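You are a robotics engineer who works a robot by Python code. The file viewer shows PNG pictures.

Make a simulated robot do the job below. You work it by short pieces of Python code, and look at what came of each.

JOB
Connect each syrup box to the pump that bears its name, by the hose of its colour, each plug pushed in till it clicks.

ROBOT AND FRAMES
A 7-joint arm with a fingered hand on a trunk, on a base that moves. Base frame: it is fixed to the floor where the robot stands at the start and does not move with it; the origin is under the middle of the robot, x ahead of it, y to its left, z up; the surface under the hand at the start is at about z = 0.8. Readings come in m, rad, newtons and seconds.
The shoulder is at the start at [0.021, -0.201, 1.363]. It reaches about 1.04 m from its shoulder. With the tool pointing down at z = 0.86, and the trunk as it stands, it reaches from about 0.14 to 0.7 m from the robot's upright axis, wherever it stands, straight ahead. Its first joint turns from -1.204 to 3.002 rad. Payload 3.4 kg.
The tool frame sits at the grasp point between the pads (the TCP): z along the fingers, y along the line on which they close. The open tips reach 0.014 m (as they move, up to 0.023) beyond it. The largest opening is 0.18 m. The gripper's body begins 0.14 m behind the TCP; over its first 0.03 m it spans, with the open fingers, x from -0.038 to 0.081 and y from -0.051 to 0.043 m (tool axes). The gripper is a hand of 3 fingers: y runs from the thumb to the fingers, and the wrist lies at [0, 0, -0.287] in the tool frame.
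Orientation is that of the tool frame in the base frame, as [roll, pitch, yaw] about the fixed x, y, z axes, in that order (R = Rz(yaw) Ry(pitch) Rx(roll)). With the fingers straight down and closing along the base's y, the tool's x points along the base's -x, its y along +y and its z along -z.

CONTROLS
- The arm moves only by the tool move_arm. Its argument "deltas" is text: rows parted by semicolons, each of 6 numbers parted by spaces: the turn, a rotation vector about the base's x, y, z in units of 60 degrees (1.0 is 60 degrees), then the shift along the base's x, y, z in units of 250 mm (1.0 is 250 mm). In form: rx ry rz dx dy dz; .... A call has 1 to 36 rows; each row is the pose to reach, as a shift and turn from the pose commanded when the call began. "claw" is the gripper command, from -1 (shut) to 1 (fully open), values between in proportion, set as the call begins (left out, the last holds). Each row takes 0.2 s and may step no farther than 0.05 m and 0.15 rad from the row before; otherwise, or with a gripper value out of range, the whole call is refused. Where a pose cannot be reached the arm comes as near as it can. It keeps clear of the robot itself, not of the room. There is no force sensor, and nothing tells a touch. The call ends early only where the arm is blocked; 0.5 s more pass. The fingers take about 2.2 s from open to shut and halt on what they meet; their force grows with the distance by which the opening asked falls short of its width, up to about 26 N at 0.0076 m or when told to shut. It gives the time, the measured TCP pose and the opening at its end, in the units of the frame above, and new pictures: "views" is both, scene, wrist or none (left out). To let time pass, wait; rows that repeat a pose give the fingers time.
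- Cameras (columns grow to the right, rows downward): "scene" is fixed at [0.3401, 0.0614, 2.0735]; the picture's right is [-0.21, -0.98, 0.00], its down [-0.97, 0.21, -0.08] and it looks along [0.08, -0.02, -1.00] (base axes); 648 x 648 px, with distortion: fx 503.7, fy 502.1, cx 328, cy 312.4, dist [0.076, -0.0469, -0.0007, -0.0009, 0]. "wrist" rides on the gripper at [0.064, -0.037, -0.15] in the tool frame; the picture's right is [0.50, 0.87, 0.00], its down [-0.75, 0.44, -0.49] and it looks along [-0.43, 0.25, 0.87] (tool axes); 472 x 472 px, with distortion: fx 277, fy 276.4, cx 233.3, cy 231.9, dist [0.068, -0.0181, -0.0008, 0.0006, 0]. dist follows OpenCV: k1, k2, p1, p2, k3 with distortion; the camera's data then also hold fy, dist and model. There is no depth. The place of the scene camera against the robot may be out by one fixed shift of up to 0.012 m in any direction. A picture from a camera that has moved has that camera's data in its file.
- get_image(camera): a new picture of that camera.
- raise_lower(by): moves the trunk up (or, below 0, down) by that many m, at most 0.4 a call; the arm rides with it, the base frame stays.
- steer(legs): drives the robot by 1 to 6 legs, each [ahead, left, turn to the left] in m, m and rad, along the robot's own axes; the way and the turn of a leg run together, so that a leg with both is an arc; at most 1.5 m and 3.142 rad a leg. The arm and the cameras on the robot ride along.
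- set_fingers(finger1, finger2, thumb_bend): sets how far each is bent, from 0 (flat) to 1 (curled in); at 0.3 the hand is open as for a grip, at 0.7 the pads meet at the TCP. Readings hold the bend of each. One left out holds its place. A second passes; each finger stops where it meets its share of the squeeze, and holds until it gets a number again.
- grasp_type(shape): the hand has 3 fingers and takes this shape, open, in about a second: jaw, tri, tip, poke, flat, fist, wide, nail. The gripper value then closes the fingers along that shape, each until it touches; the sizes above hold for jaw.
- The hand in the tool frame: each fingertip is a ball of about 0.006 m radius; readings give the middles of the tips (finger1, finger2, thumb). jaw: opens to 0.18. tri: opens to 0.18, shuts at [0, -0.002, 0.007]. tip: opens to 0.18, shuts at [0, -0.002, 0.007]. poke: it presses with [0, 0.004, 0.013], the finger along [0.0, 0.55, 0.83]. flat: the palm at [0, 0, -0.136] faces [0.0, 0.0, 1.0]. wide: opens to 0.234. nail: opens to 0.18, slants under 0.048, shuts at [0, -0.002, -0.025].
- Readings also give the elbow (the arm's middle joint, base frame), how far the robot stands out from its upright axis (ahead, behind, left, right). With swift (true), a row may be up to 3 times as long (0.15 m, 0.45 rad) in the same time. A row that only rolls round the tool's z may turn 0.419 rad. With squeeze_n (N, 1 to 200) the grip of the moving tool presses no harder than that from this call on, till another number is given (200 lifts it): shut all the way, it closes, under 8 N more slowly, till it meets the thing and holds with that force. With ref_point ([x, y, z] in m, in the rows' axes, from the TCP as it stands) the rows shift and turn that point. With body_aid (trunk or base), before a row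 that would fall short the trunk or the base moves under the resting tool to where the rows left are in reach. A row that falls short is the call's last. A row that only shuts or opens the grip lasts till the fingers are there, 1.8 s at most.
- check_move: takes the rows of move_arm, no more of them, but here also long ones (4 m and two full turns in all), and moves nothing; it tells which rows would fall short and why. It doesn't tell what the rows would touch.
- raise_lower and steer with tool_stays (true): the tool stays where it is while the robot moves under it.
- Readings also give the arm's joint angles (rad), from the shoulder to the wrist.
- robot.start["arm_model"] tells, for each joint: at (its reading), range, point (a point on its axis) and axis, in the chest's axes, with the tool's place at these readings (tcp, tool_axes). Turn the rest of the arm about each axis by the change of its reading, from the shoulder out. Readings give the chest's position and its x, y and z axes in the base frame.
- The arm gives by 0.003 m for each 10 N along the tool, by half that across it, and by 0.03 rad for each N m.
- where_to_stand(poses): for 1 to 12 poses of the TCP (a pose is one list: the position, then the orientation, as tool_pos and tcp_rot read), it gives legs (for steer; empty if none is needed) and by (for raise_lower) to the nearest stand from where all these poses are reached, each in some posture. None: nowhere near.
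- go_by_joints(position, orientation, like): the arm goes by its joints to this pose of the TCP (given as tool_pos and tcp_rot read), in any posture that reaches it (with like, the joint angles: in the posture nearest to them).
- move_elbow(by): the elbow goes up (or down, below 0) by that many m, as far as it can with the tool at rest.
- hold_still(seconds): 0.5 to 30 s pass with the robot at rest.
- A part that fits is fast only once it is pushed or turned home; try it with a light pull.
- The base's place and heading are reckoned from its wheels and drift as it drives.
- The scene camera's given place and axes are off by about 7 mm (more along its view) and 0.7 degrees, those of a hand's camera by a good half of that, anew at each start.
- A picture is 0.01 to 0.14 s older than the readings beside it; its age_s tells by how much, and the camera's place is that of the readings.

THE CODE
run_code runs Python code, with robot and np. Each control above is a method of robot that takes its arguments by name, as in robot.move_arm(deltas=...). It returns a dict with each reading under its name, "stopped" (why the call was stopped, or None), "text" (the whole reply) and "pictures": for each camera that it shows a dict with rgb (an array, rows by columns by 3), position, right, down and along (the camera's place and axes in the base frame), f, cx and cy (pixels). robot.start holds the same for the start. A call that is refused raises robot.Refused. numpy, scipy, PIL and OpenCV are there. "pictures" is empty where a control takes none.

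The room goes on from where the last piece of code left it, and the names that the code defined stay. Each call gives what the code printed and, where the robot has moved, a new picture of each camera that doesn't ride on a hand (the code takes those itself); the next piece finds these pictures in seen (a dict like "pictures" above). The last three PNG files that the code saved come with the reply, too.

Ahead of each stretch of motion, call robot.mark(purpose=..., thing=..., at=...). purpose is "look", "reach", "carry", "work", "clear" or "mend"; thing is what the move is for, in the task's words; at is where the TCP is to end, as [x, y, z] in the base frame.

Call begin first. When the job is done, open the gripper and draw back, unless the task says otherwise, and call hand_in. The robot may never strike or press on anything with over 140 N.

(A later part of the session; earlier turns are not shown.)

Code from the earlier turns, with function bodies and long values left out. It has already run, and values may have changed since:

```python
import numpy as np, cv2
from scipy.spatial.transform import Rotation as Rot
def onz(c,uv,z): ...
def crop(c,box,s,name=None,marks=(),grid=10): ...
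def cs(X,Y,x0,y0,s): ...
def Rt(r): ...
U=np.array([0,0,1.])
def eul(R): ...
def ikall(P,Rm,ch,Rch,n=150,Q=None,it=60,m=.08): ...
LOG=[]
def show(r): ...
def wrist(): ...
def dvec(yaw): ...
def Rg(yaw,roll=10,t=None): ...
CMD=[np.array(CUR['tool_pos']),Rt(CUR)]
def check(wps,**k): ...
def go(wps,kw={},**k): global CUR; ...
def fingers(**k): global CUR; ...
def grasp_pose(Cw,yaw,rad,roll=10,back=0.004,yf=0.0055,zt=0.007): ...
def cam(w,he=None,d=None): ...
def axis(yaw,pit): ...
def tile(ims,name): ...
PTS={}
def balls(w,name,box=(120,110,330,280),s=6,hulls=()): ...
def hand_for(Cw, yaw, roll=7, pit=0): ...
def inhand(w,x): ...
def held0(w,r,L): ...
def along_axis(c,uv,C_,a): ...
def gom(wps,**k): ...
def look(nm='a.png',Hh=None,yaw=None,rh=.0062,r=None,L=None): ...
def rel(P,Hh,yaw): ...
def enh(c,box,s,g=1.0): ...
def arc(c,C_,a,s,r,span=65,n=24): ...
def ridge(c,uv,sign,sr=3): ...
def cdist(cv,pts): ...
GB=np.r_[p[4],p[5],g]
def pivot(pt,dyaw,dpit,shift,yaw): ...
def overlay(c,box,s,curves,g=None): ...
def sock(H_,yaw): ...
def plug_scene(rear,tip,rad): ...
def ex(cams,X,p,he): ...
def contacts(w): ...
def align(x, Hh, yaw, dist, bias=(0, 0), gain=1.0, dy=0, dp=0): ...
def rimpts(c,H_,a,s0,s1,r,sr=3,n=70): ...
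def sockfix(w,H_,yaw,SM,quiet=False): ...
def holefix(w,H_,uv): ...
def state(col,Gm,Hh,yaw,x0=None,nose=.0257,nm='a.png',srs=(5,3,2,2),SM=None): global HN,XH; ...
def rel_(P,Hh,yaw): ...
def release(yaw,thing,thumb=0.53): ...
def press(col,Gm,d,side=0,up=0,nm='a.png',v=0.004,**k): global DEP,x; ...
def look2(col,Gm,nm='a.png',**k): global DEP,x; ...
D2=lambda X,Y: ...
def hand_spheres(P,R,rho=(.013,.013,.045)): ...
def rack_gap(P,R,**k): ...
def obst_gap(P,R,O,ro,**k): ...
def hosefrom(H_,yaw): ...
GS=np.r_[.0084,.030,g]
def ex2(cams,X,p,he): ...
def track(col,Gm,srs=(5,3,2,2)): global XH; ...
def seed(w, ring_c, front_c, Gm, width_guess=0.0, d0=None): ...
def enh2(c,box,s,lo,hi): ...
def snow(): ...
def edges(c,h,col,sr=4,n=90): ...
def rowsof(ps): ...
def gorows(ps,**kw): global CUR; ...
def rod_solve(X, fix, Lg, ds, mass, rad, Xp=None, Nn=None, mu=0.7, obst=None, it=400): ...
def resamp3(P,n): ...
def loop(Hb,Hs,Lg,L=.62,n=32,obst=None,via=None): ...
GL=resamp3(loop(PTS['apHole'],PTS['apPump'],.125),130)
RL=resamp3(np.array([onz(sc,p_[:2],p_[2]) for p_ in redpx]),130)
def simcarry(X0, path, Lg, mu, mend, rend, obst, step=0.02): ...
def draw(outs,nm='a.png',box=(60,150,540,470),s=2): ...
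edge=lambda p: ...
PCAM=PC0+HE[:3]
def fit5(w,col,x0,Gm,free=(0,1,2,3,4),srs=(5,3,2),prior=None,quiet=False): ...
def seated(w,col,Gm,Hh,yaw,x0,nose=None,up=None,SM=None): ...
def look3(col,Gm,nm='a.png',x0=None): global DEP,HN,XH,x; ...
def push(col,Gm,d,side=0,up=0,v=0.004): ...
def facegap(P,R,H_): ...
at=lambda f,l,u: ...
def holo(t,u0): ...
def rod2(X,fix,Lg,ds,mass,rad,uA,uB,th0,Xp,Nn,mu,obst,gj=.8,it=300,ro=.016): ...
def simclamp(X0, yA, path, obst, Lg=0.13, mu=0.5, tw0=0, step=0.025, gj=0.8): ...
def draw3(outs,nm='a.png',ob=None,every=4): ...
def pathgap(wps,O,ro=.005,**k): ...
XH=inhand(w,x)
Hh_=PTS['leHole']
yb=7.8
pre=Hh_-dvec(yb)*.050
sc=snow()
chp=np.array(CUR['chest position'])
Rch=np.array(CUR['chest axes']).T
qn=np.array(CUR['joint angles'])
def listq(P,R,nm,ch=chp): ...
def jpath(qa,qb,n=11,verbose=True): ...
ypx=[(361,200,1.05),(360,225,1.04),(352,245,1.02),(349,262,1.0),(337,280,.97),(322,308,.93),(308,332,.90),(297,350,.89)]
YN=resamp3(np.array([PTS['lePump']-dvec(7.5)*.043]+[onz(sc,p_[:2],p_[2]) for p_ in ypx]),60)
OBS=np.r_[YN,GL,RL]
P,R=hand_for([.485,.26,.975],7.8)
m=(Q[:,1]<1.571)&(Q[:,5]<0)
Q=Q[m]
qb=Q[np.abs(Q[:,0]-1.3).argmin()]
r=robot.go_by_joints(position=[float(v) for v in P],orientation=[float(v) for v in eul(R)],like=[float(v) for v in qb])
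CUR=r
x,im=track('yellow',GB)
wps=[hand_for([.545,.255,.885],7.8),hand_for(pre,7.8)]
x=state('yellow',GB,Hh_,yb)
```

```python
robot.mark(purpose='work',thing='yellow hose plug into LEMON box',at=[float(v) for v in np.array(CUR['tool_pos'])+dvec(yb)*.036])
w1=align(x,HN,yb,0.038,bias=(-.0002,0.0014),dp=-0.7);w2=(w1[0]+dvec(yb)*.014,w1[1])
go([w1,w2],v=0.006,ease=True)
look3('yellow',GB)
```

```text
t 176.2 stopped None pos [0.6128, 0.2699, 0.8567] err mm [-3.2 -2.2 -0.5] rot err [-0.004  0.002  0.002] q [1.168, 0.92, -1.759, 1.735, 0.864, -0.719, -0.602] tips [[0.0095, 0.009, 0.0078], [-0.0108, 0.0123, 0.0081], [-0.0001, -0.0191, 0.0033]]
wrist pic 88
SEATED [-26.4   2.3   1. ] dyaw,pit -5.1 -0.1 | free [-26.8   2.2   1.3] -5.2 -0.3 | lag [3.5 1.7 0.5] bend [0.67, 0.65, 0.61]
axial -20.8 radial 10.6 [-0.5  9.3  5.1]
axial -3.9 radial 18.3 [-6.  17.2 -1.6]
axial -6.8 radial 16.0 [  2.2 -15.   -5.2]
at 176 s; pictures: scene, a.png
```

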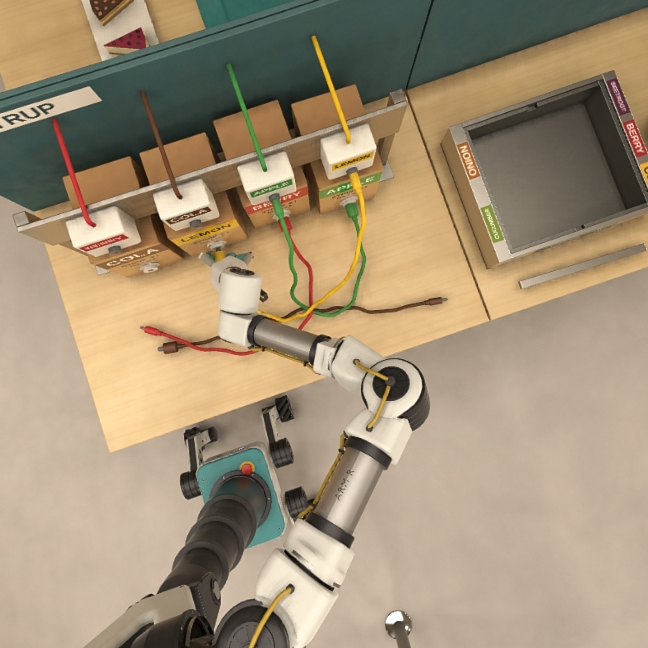

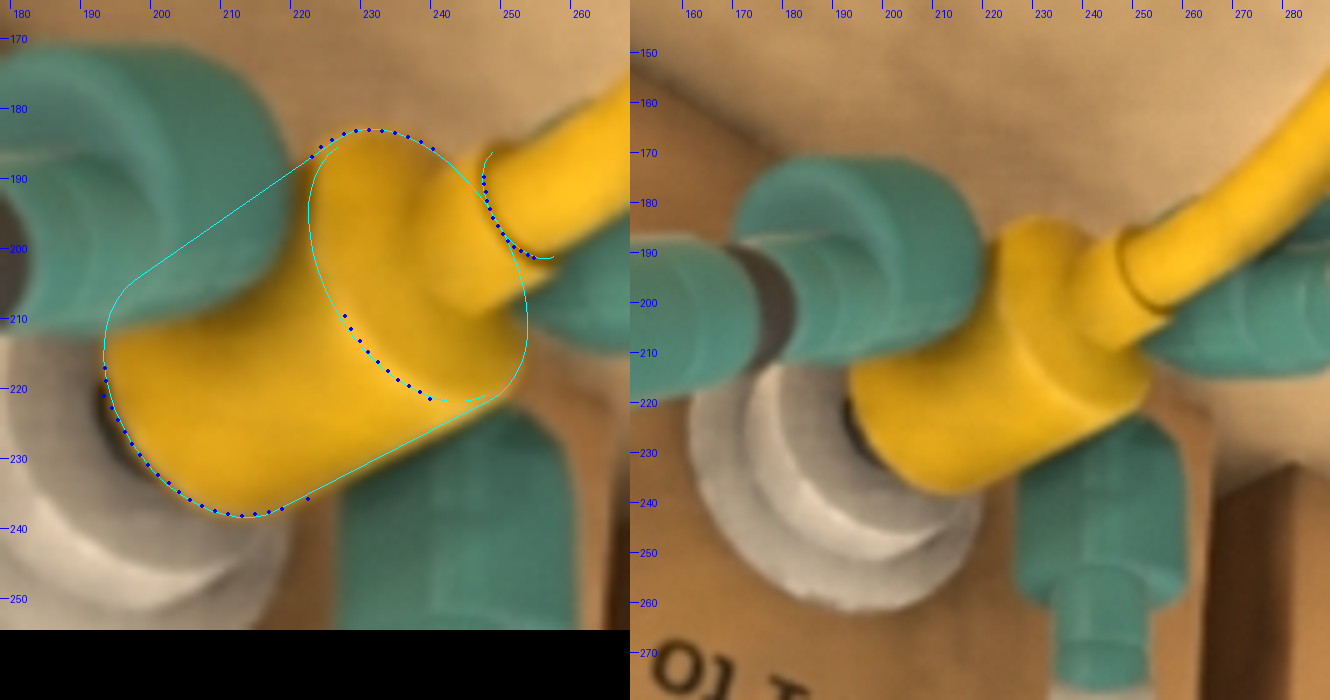

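```python
ns=x[:3]+axis(x[3],x[4])*.0257
go([pivot(ns,4.0,0,[1.0,-1.5,0.0],yb)],v=0.003,wv=0.03,ease=False,hold=1)
look3('yellow',GB)
```

```text
t 177.3 stopped None pos [0.6157, 0.2678, 0.8562] err mm [-1.5 -0.4 -1. ] rot err [ 0.     0.003 -0.001] q [1.19, 0.925, -1.777, 1.717, 0.937, -0.681, -0.721] tips [[0.01, 0.0059, 0.0077], [-0.0113, 0.01, 0.0089], [-0.0001, -0.0223, 0.004]]
wrist pic 89
SEATED [-24.3  -0.8   1.1] dyaw,pit 1.7 -0.2 | free [-23.8  -0.6   0.6] 1.1 -0.3 | lag [1.5 0.2 1. ] bend [0.68, 0.66, 0.6]
axial -19.7 radial 11.0 [0.4 9.4 5.8]
axial -1.4 radial 18.2 [-4.7 17.5 -0.8]
axial -6.2 radial 16.4 [  2.2 -15.8  -3.7]
at 177 s; pictures: scene, a.png
```

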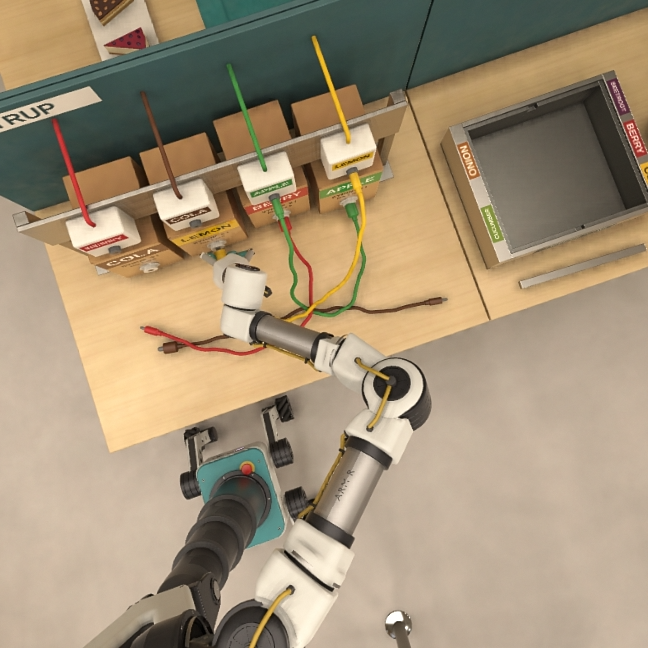

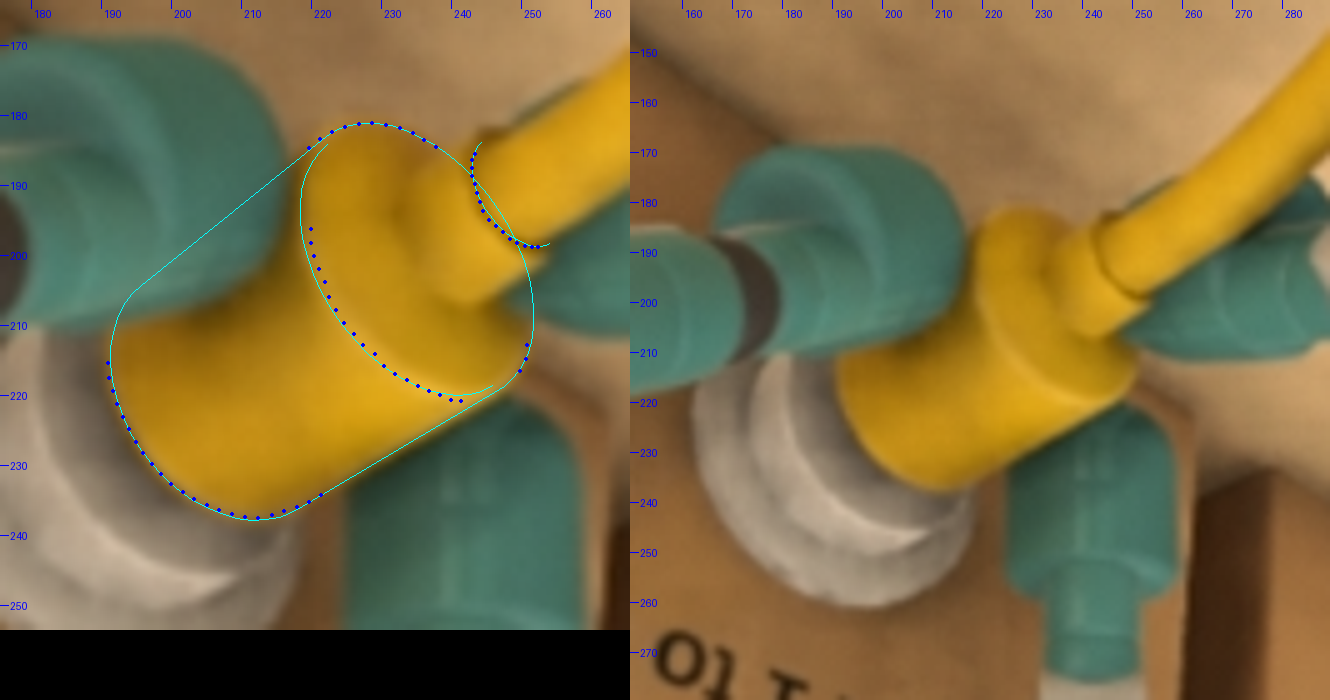

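```python
push('yellow',GB,0.012,side=-0.0025,up=-0.0003,v=0.004)
```

```text
t 178.6 stopped None pos [0.6218, 0.2658, 0.8567] err mm [-7.6 -1.6 -0.2] rot err [-0.002  0.011 -0.   ] q [1.201, 0.908, -1.778, 1.682, 0.986, -0.679, -0.759] tips [[0.0108, 0.008, 0.0092], [-0.0087, 0.0126, 0.0089], [0.0002, -0.0204, 0.0035]]
wrist pic 90
SEATED [-21.1  -1.    0.1] dyaw,pit 2.3 2.0 | free [-20.9  -1.1  -0.1] 1.7 1.9 | lag [7.7 0.5 0.2] bend [0.66, 0.66, 0.61]
axial -18.8 radial 11.1 [0.4 9.4 6. ]
axial -2.3 radial 17.8 [-4.2 17.3 -0.7]
axial -5.7 radial 17.1 [  1.7 -16.4  -4.8]
at 179 s; pictures: scene, a.png
```

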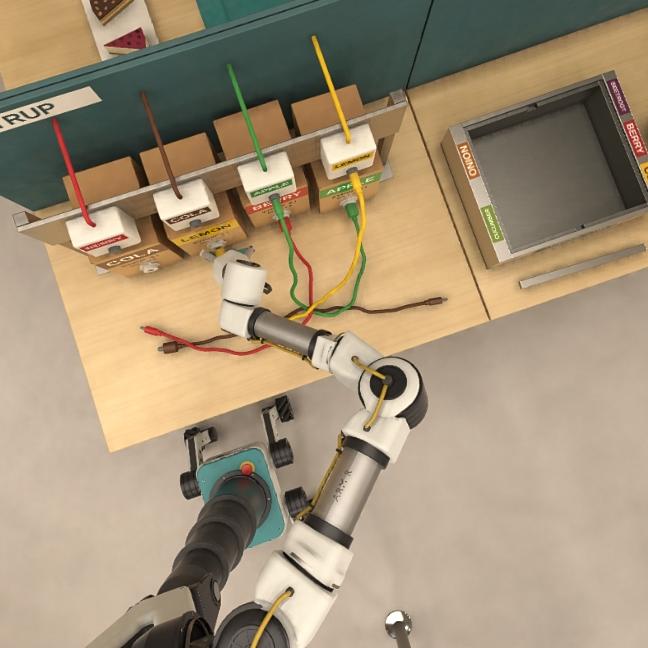

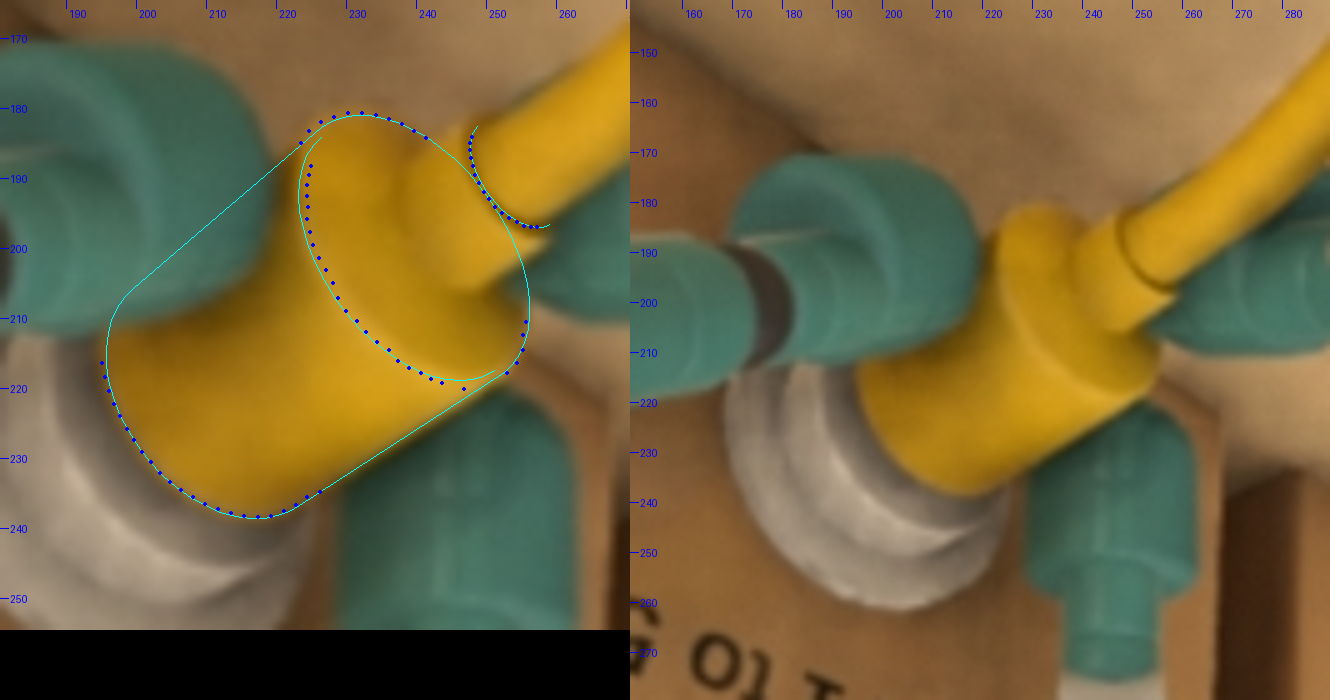

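```python
p1=CMD[0]+dvec(yb)*.001+dvec(yb+90)*.0015+U*.0018
go([(p1,CMD[1]),(p1+dvec(yb)*.003,CMD[1])],v=0.003,ease=False,hold=1)
look3('yellow',GB)
```

```text
t 179.3 stopped None pos [0.626, 0.2677, 0.8564] err mm [-7.2 -1.7 -2.3] rot err [-0.003  0.013 -0.002] q [1.206, 0.897, -1.777, 1.669, 0.998, -0.682, -0.77] tips [[0.0111, 0.0067, 0.0077], [-0.0099, 0.0117, 0.0094], [0.0002, -0.0204, 0.0035]]
wrist pic 91
SEATED [-16.3  -0.9   0.8] dyaw,pit 2.0 0.4 | free [-15.5  -0.6   0. ] 1.2 0.4 | lag [7.3 0.7 2.3] bend [0.67, 0.66, 0.61]
axial -18.9 radial 10.2 [0.5 8.6 5.5]
axial -0.6 radial 18.0 [-4.3 17.5 -0.2]
axial -5.2 radial 16.3 [  1.8 -15.6  -4.2]
at 179 s; pictures: scene, a.png
```

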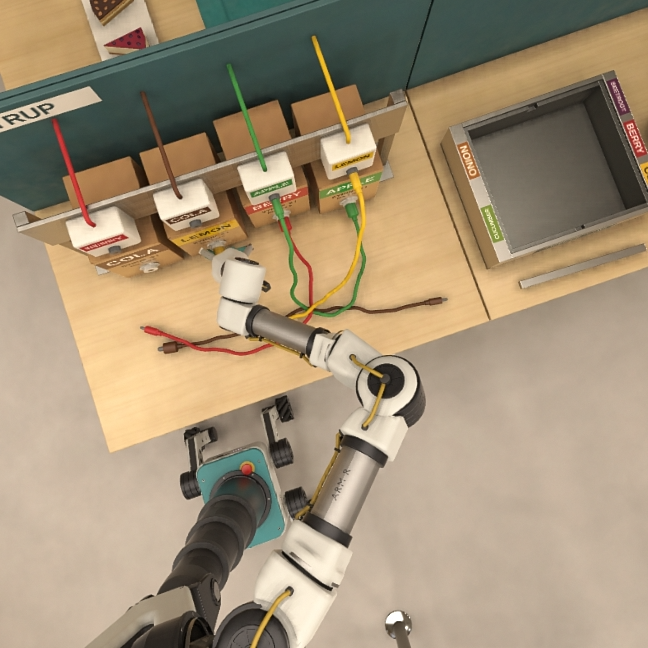

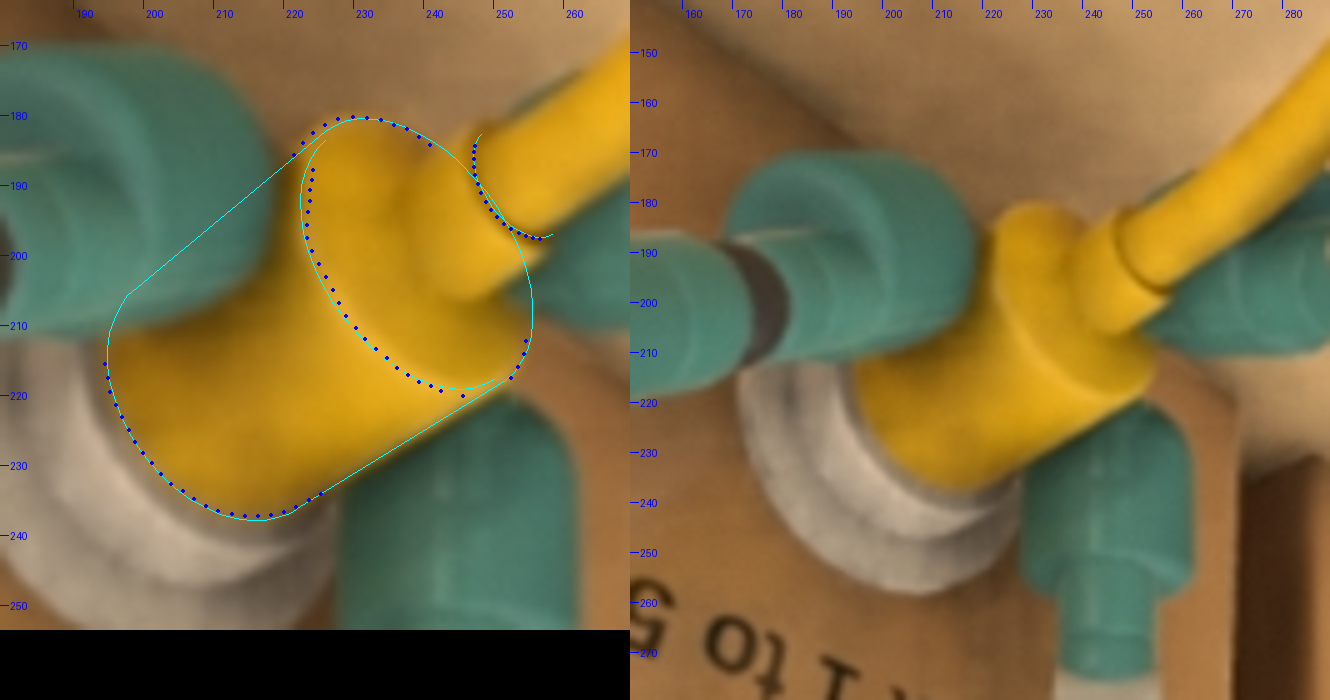

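```python
p0=CMD[0].copy();R_=CMD[1]
p1=p0+dvec(yb)*.002-U*.0012+dvec(yb+90)*.0005
p2=p1-dvec(yb)*.0145+dvec(yb+90)*.001-U*.0005
gorows([(p1,R_),(p1,R_),(p1,R_),((p1+p2)/2,R_),(p2,R_)])
look3('yellow',GB)
sc=snow();crop(sc,(120,230,340,380),6,'b.png')
```

```text
t 180.8 stopped None pos [0.6232, 0.2695, 0.8557] err mm [ 2.6  0.3 -1.3] bend [0.68, 0.66, 0.6] tips [[0.0084, 0.0057, 0.0082], [-0.0117, 0.0091, 0.0092], [-0.0005, -0.0219, 0.0042]]
wrist pic 92
SEATED [-16.2  -0.5   2. ] dyaw,pit 1.1 -2.3 | free [-14.2   0.7   0.3] 0.1 -1.8 | lag [-2.6  0.   1.3] bend [0.68, 0.66, 0.6]
axial -18.0 radial 12.2 [ 0.7 10.2  6.6]
axial -1.1 radial 18.3 [-4.9 17.6 -0. ]
axial -5.6 radial 14.9 [  2.4 -14.4  -3. ]
at 181 s; pictures: scene, a.png, b.png
```

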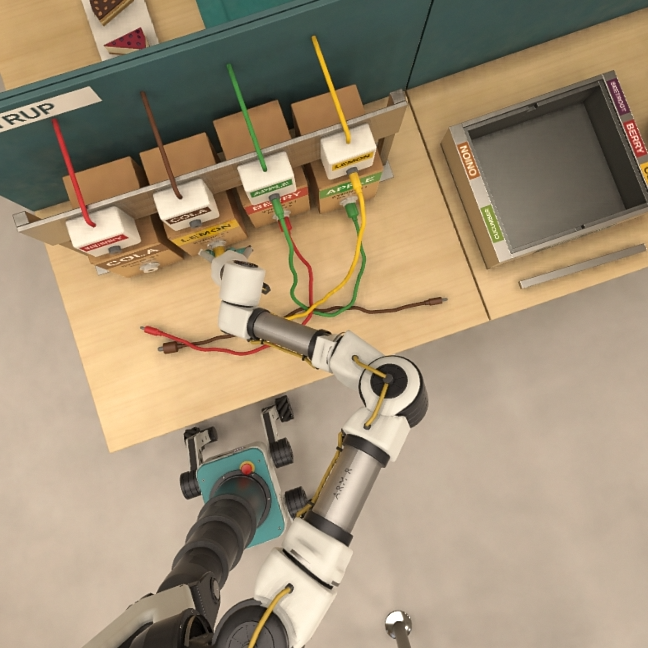

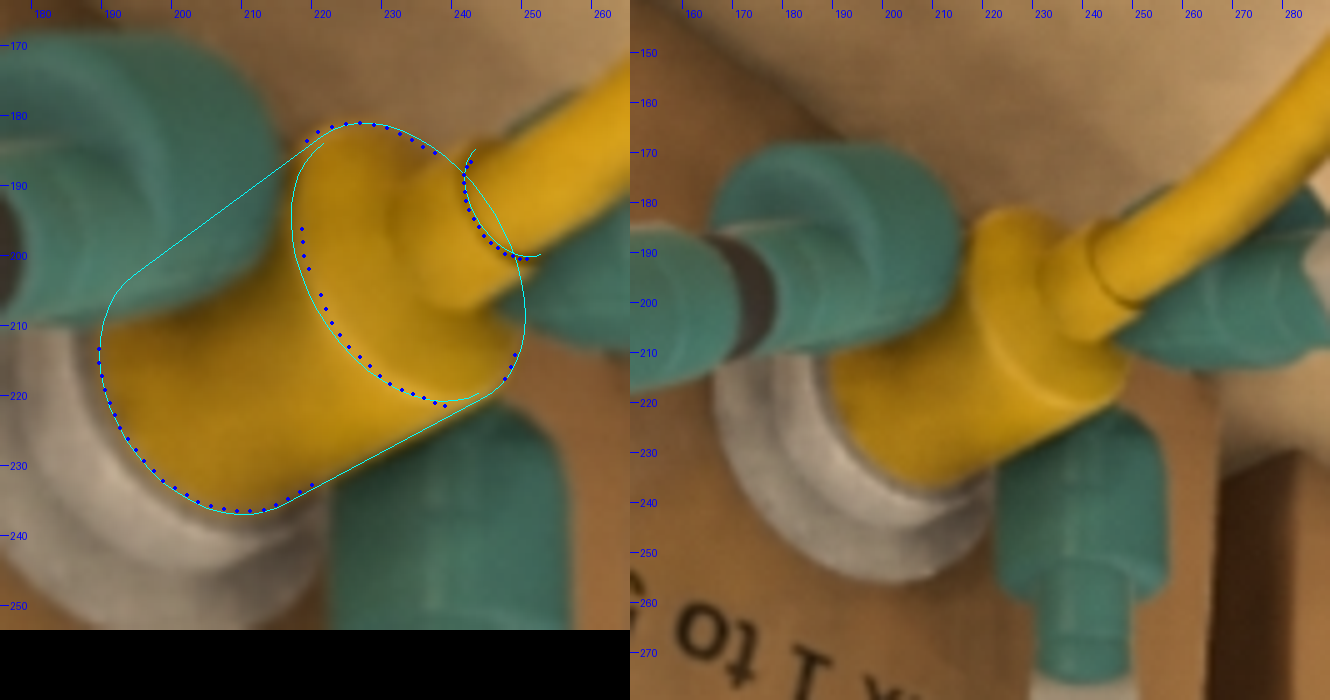

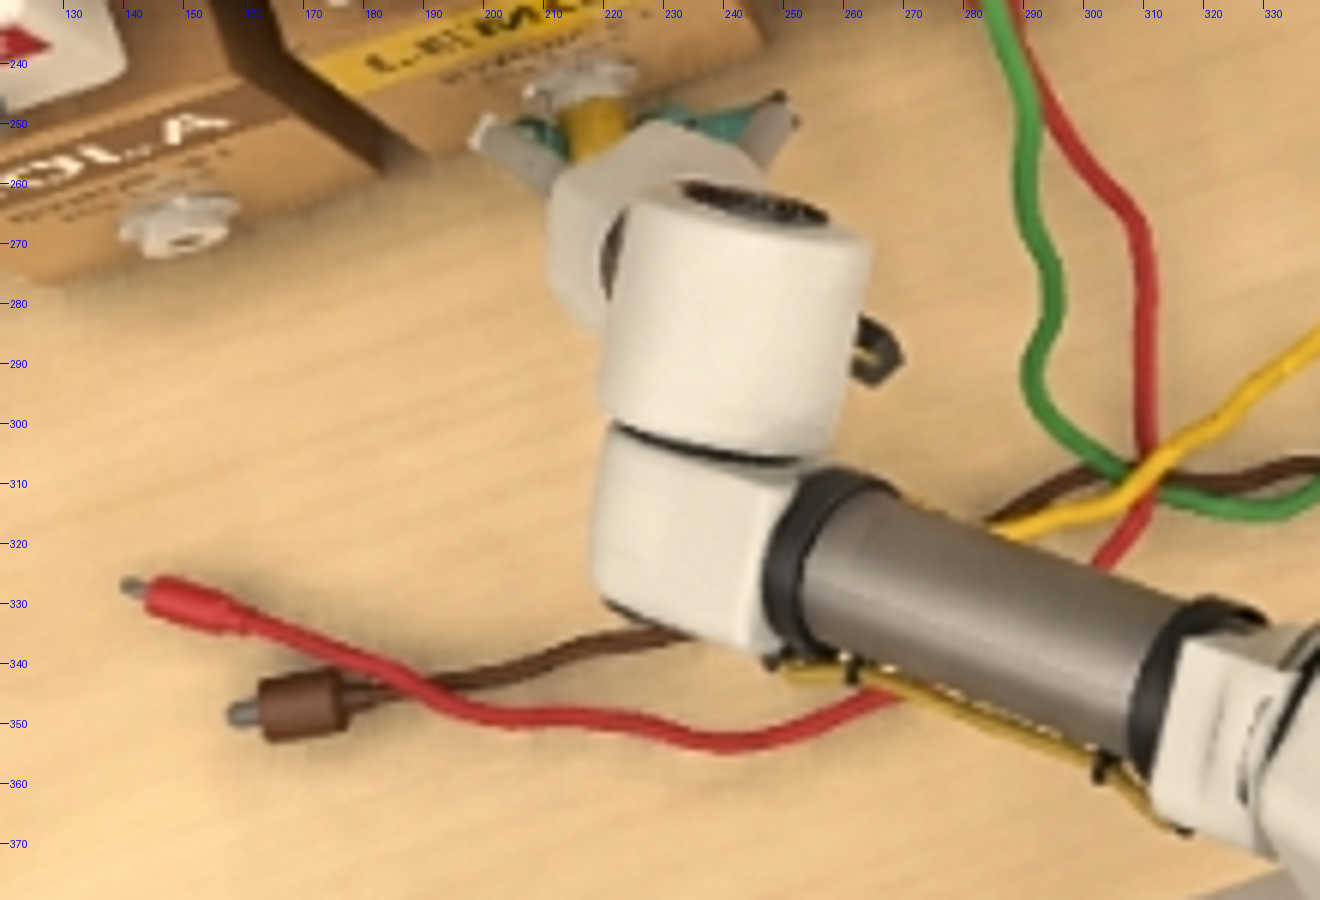

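```python
sc=snow();crop(sc,(130,310,220,370),14,'a.png')
a_,b_,ywr=plug_scene(cs(450,325,130,310,14),cs(140,252,130,310,14),.0084);Cr=b_-dvec(ywr)*.029;print('red',a_,b_,ywr,Cr)
a_,b_,ywbb=plug_scene(cs(730,512,130,310,14),cs(390,553,130,310,14),.0134);Cbb=b_-dvec(ywbb)*.031;print('brown',a_,b_,ywbb,Cbb)
BB=np.array([Cbb+dvec(ywbb)*t for t in np.linspace(-.010,.012,6)])
Pg,Rgr=grasp_pose(Cr,ywr,.0084,roll=2,back=0.004,zt=0.0075);print(Pg,obst_gap(Pg,Rgr,BB,.0145))
```

```text
red [0.4787 0.45   0.8096] [0.5024 0.5007 0.8096] 64.98191493108135 [0.4901 0.4744 0.8096]
brown [0.4358 0.4064 0.8146] [0.4406 0.4655 0.8146] 85.33592047668836 [0.4381 0.4346 0.8146]
[0.4791 0.4713 0.8166] -0.0137
at 181 s; pictures: a.png
```

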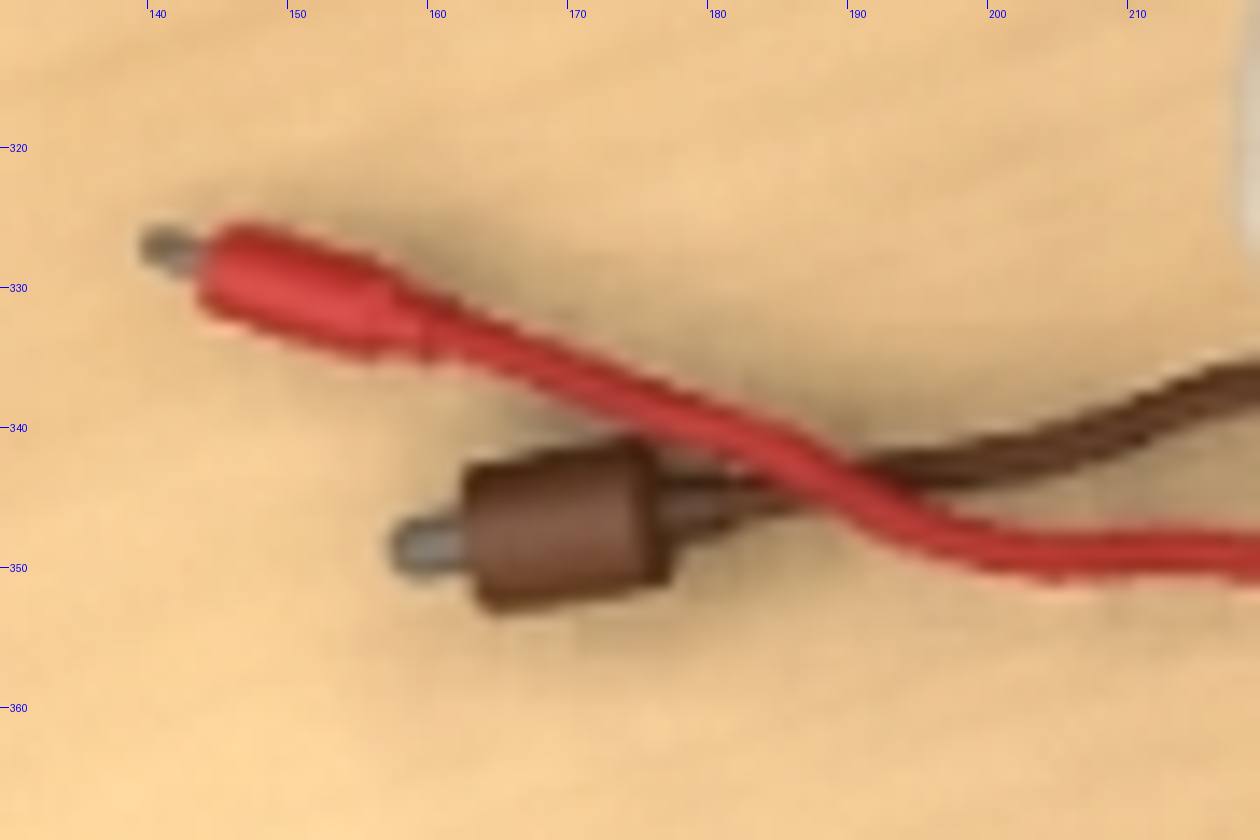

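```python
def gp2(Cw,yaw,rad,tilt,roll,up,back,yf=0.0055):
    R=Rg(yaw,roll,tilt);return np.array(Cw)-dvec(yaw)*back+dvec(yaw+90)*(.006+rad-yf)+U*up,R
for t in(0,5,10,15):
    Pg,Rgr=gp2(Cr,ywr,.0084,t,2,.0062,t*.00012);print(t,obst_gap(Pg,Rgr,BB,.0145,rho=(.012,.012,.04)),[rel(Pg+Rgr@np.array(q),Cr,ywr).tolist() for q in ([.0095,.005,.0075],[-.0095,.005,.0075],[0,-.041,.007])])
Pg,Rgr=gp2(Cr,ywr,.0084,3,2,.0062,.0)
P0,R0=CMD
ret=[(P0+dvec(97.8)*0.006-dvec(7.8)*0.005+U*0.004,R0),(P0+dvec(97.8)*0.012-dvec(7.8)*0.035+U*0.04,R0)]
wps=ret+[(np.array([0.52,0.39,0.91]),Rg(45,4,15)),(Pg+U*0.04,Rgr)]
print([rack_gap(*q) for q in wps])
Ps,Rs_=gp2([.36,.49,.8096],100,.0084,3,2,.0075,0)
check(wps+[(Pg,Rgr),(Pg+U*.05,Rgr),(Ps+U*.05,Rs_),(Ps,Rs_)],v=.04,wv=.14)
```

```text
0 0.0026 [[-9.5, 14.2, -1.1], [9.5, 14.2, -1.1], [-0.0, -31.8, -2.2]]
5 -0.0 [[-9.4, 14.2, -1.9], [9.5, 14.1, -0.3], [0.0, -31.8, -2.2]]
10 -0.0025 [[-9.3, 14.2, -2.7], [9.5, 14.1, 0.6], [0.0, -31.8, -2.1]]
15 -0.0056 [[-9.0, 14.2, -3.3], [9.3, 14.1, 1.6], [0.0, -31.8, -2.0]]
[(np.float64(0.0467), np.float64(0.0422)), (np.float64(0.0641), np.float64(0.0782)), (np.float64(0.0952), np.float64(0.0929)), (np.float64(0.0973), np.float64(0.04))]
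18 rows: every row is in reach
fingertips at the last pose, as now bent (base frame): [[0.346, 0.48, 0.809], [0.34, 0.499, 0.809], [0.373, 0.492, 0.812]]
at 181 s; pictures: scene
```

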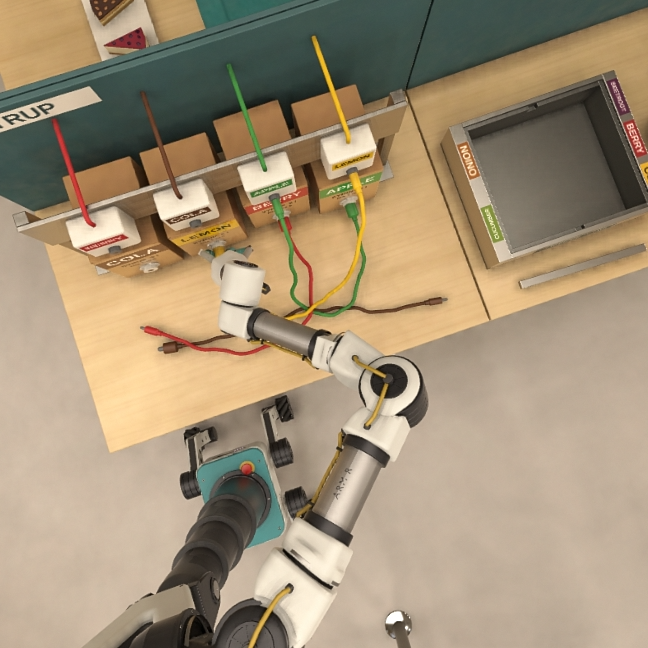

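```python
Pg,Rgr=gp2(Cr,ywr,.0084,-4,2,.0062,-.002)
robot.mark(purpose='clear',thing='yellow hose plug in LEMON box',at=[float(v) for v in ret[1][0]])
fingers(finger1=0.675,finger2=0.675,thumb_bend=0.545)
robot.mark(purpose='reach',thing='red hose, small plug (it lies across the brown plug)',at=[float(v) for v in Pg])
wps=ret+[(np.array([0.525,0.39,0.91]),Rg(45,4,10)),(Pg+U*0.04,Rgr)]
go(wps,v=.038,wv=.14)
w=wrist()
x,im=fit5(w,'red',[*Cr,np.radians(ywr),np.radians(-3)],GS,free=(0,1,3,4),srs=(7,5,3,2))
xb,im2=fit5(w,'brown',[*Cbb,np.radians(ywbb),0],GB,free=(0,1,3),srs=(7,5,3,2))
tile([im,im2],'a.png');crop(cam(w),(100,0,472,300),3,'b.png',grid=20)
sc=snow();crop(sc,(160,150,440,400),4,'c.png',grid=20)
```

```text
t 182.2 None pos [0.6222, 0.2699, 0.8593] bend [0.67, 0.67, 0.54] w 0.0292 tips [[0.0107, 0.0078, 0.0071], [-0.0109, 0.0071, 0.0077], [-0.0003, -0.0348, 0.0041]]
t 185.6 stopped None pos [0.482, 0.4797, 0.8553] err mm [-0.9 -0.3 -0.5] rot err [0.002 0.004 0.001] q [1.382, 0.314, -1.892, 1.574, 1.433, -1.253, -1.274] tips [[0.0114, 0.0068, 0.0079], [-0.0109, 0.0071, 0.0077], [0.0002, -0.0415, 0.0083]]
wrist pic 93
C [0.4895 0.4733 0.8096] yaw,pitch [61.4 -6. ] n 78 13 16 rms 0.44 in hand [-0.0005 -0.0113  0.0454] [-0.9973 -0.0666  0.0323]
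C [0.4394 0.4335 0.8146] yaw,pitch [88.3  0. ] n 53 11 9 rms 0.66 in hand [0.0568 0.0175 0.0455] [-0.9174  0.3949 -0.0487]
at 186 s; pictures: scene, a.png, b.png, c.png
```

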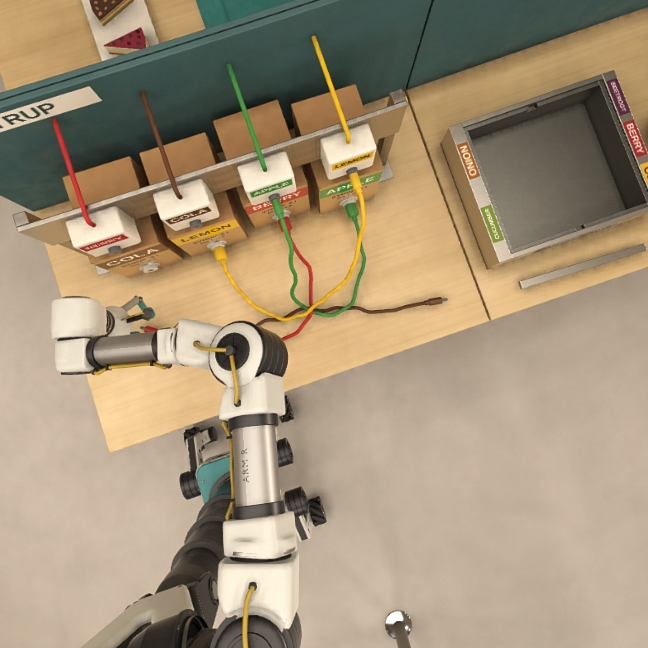

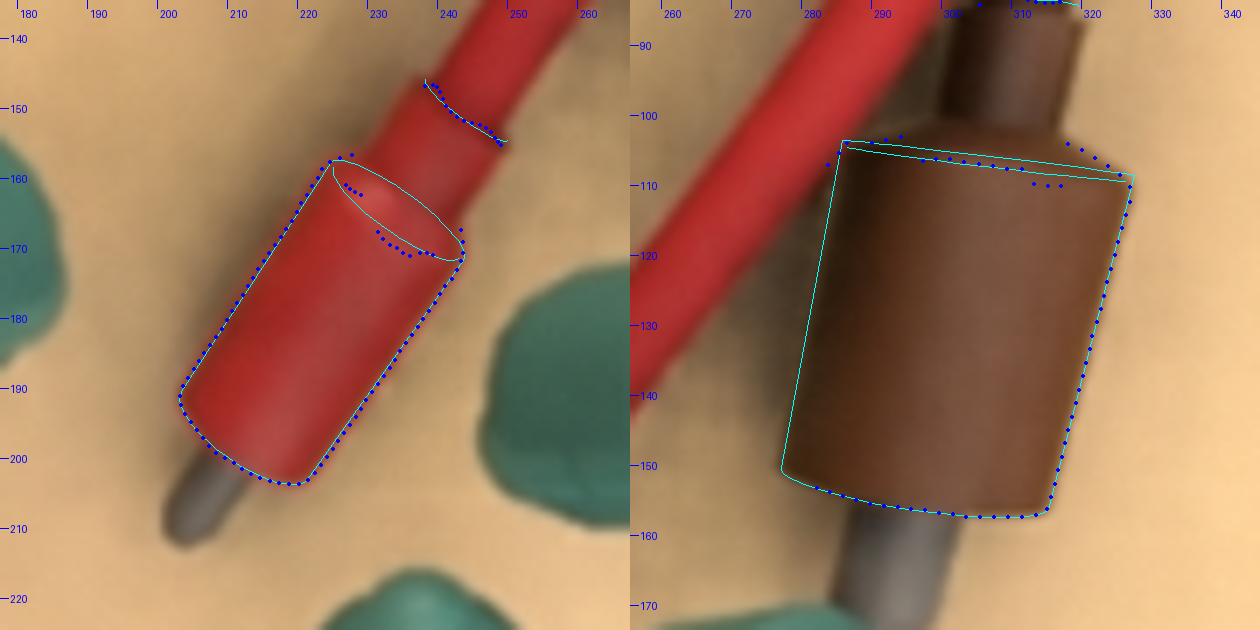

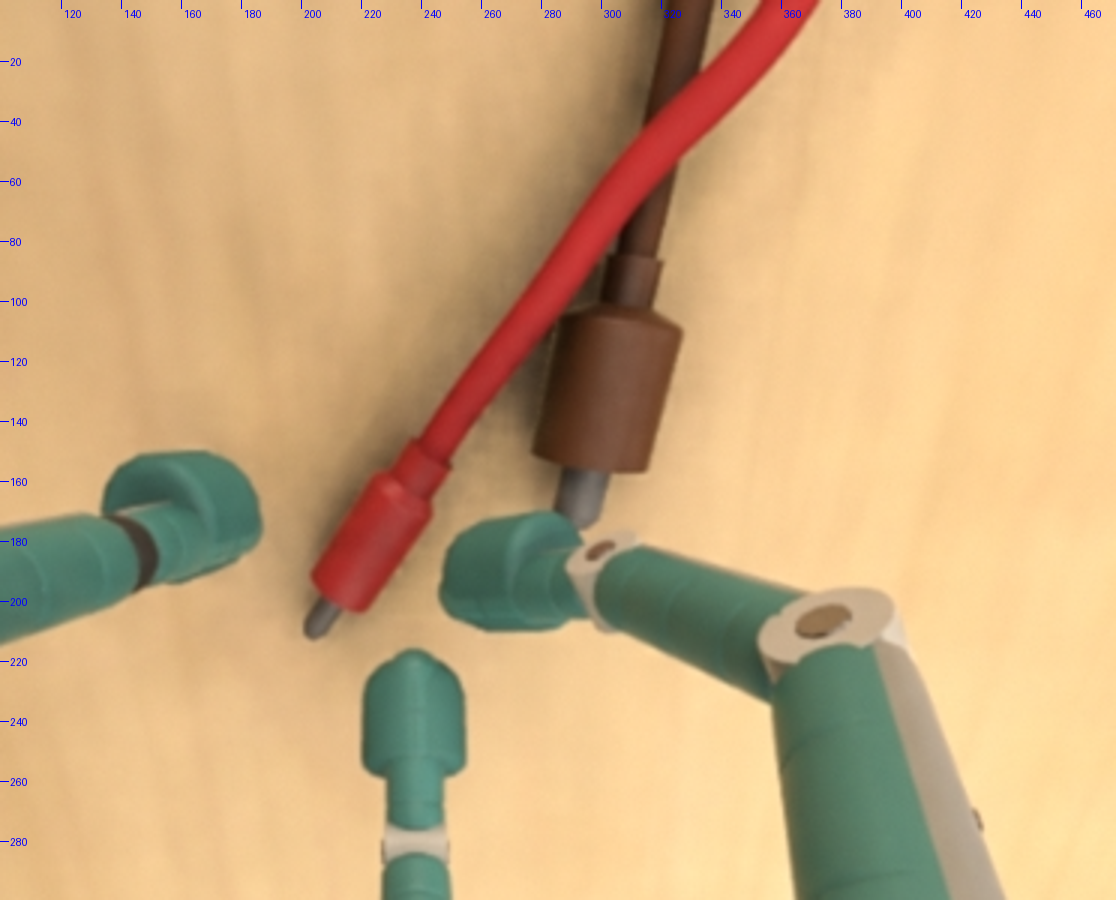

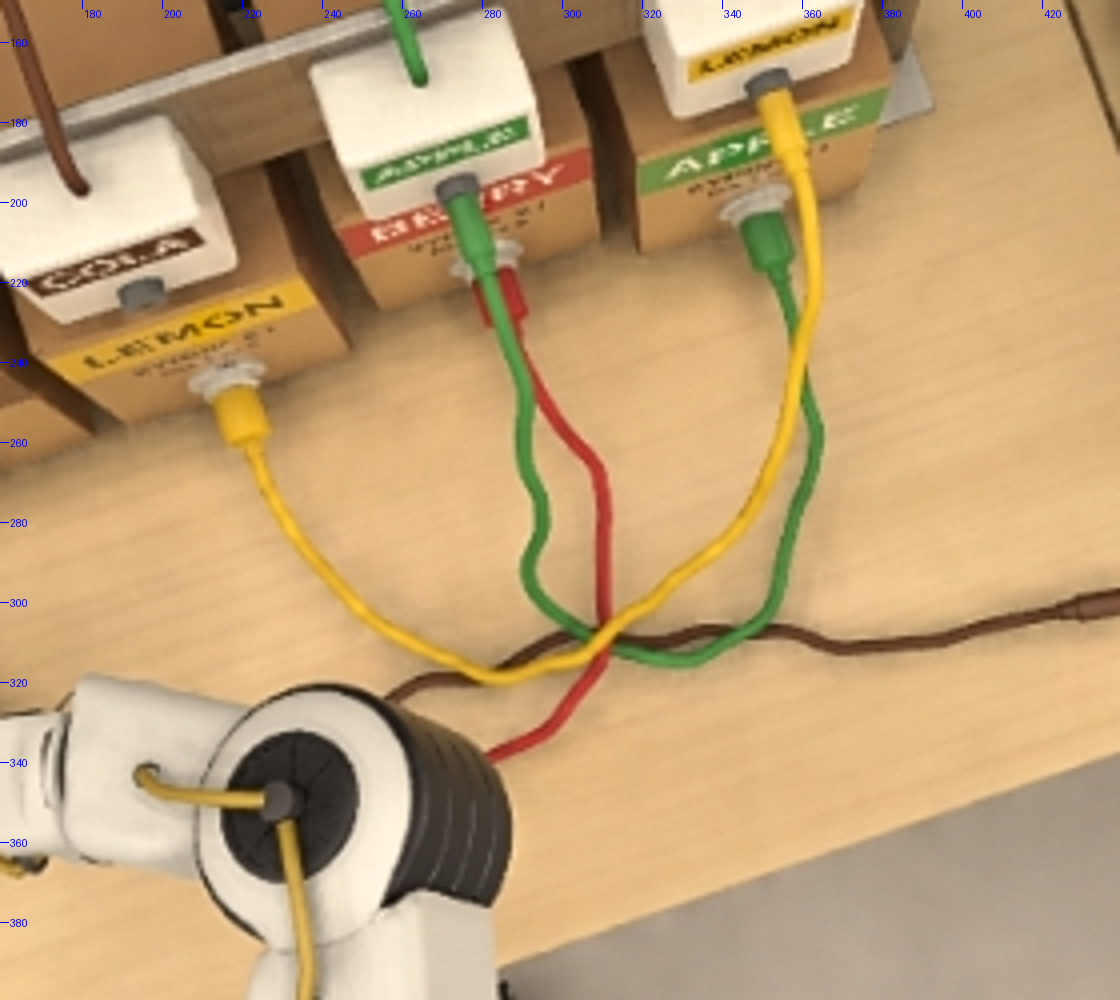

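```python
x,im=fit5(w,'red',[*x[:2],.8112,*x[3:]],GS,free=(0,1,3,4),srs=(3,2));Cr=x[:3].copy();ywr=62.;Cbb=xb[:3].copy();ywbb=87.5
BB=np.array([Cbb+dvec(ywbb)*t for t in np.linspace(-.010,.012,6)])
Pg,Rgr=gp2(Cr,ywr,.0084,-5,2,.0058,-.001,yf=.006);print(Pg,obst_gap(Pg,Rgr,BB,.0145,rho=(.013,.013,.04)))
gom([(Pg,Rgr)],v=0.016)
fingers(finger1=0.70,finger2=0.70,thumb_bend=0.8)
w=wrist();x,im=fit5(w,'red',x,GS,srs=(7,5,3,2));XH=inhand(w,x);contacts(w)
tile([im,crop(cam(w),(150,125,330,305),4)],'a.png')
```

```text
C [0.4895 0.4727 0.8112] yaw,pitch [61.7 -7.4] n 78 13 16 rms 0.39 in hand [ 0.0001 -0.0115  0.0438] [-0.9965 -0.0616  0.0572]
[0.4826 0.4775 0.817 ] 0.0044
t 186.9 stopped None pos [0.4831, 0.4783, 0.8168] err mm [-0.4  0.5 -0.7] rot err [ 0.001  0.003 -0.001] q [1.321, 0.278, -1.906, 1.484, 1.407, -1.23, -1.258] tips [[0.0114, 0.0068, 0.0079], [-0.0109, 0.0071, 0.0077], [0.0002, -0.0415, 0.0083]]
t 188.2 None pos [0.4829, 0.4786, 0.8167] bend [0.69, 0.69, 0.63] w 0.0104 tips [[0.0064, 0.0068, 0.0072], [-0.0059, 0.0069, 0.0076], [-0.0008, -0.0175, 0.0037]]
wrist pic 94
C [0.4871 0.4739 0.8151] yaw,pitch [ 62.6 -12.3] n 35 17 16 rms 0.43 in hand [ 0.0021 -0.006   0.0016] [-0.992   0.0023  0.1264]
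axial -3.6 radial 14.2 [ 0.8 12.8  6. ]
axial 8.7 radial 13.8 [ 0.7 12.9  4.9]
axial 3.1 radial 11.6 [  0.2 -11.5   1.7]
at 188 s; pictures: scene, a.png
```

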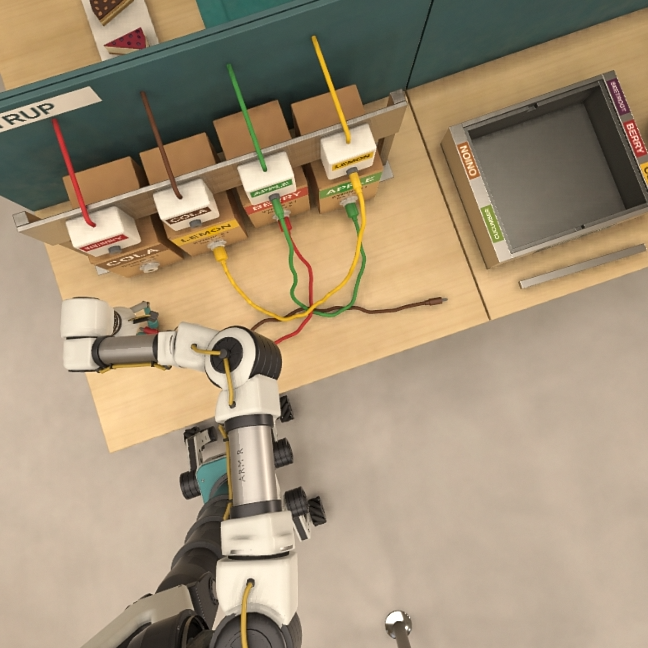

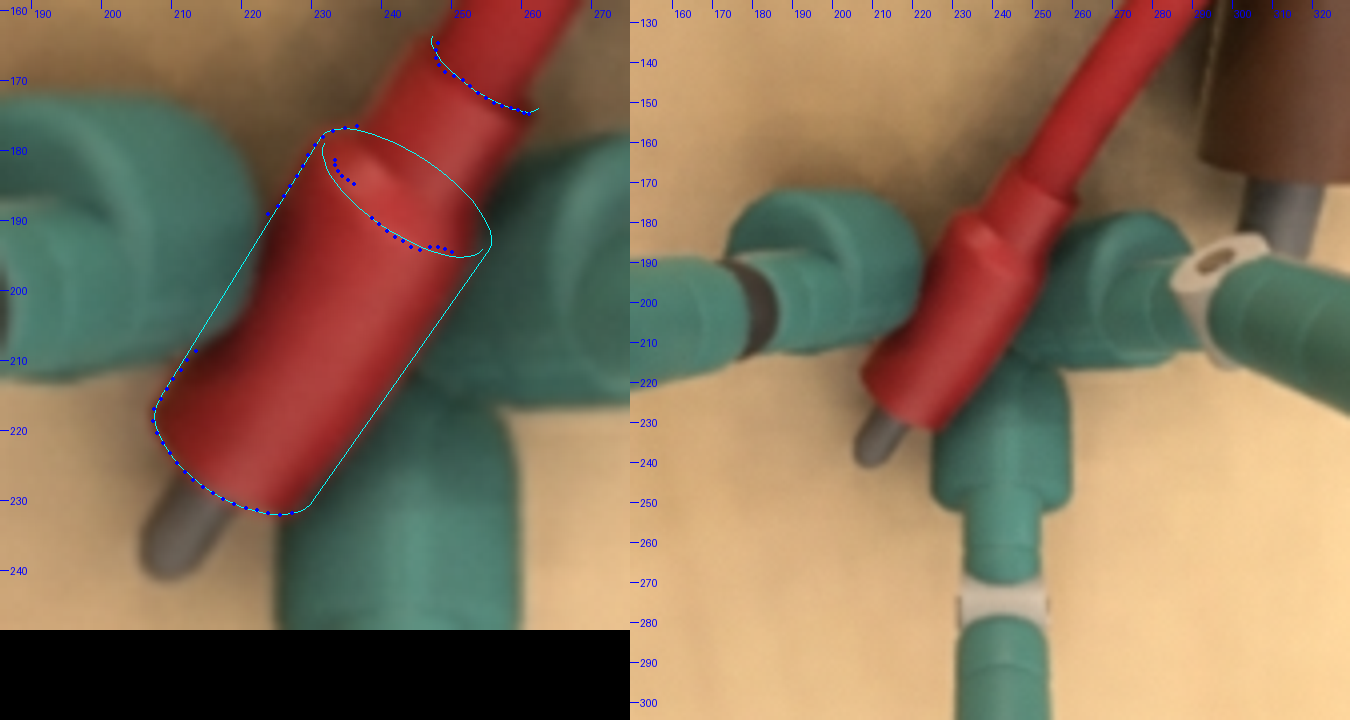

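```python
Ps,Rs_=gp2([.35,.495,.8096],98,.0084,4,2,.0062,-.001,yf=.008)
robot.mark(purpose='carry',thing='red hose, small plug: off the brown plug',at=[float(v) for v in Ps])
P0,R0=CMD
wps=[(P0+np.array([-.008,.002,.04]),Rg(66,2,-3)),(np.array([.415,.497,.872]),Rg(82,2,1)),(Ps+np.array([.008,0,.03]),Rg(96,2,4)),(Ps,Rs_)]
check(wps,v=.028)
go(wps,v=.028)
x,im=track('red',GS);tile([im,crop(cam(LOG[-1]),(100,0,472,330),2)],'a.png')
```

```text
10 rows: every row is in reach
fingertips at the last pose, as now bent (base frame): [[0.337, 0.489, 0.809], [0.335, 0.5, 0.809], [0.36, 0.498, 0.811]]
t 190.6 stopped None pos [0.3446, 0.4959, 0.8163] err mm [1.1 0.8 0.5] rot err [-0.003  0.007 -0.001] q [1.302, 0.407, -2.019, 1.962, 1.131, -1.11, -1.464] tips [[0.0064, 0.0068, 0.0072], [-0.0059, 0.0069, 0.0076], [0.0003, -0.018, 0.0039]]
wrist pic 95
C [0.3515 0.4942 0.8156] yaw,pitch [97.9 -4.8] n 34 16 11 rms 0.49 in hand [ 0.0027 -0.0067  0.0002] [-0.9885 -0.0041  0.1512]
axial -2.7 radial 15.4 [ 1.1 13.5  7.4]
axial 9.5 radial 14.9 [ 0.9 13.6  6. ]
axial 2.9 radial 11.8 [  0.5 -11.3   3.3]
at 191 s; pictures: scene, a.png
```

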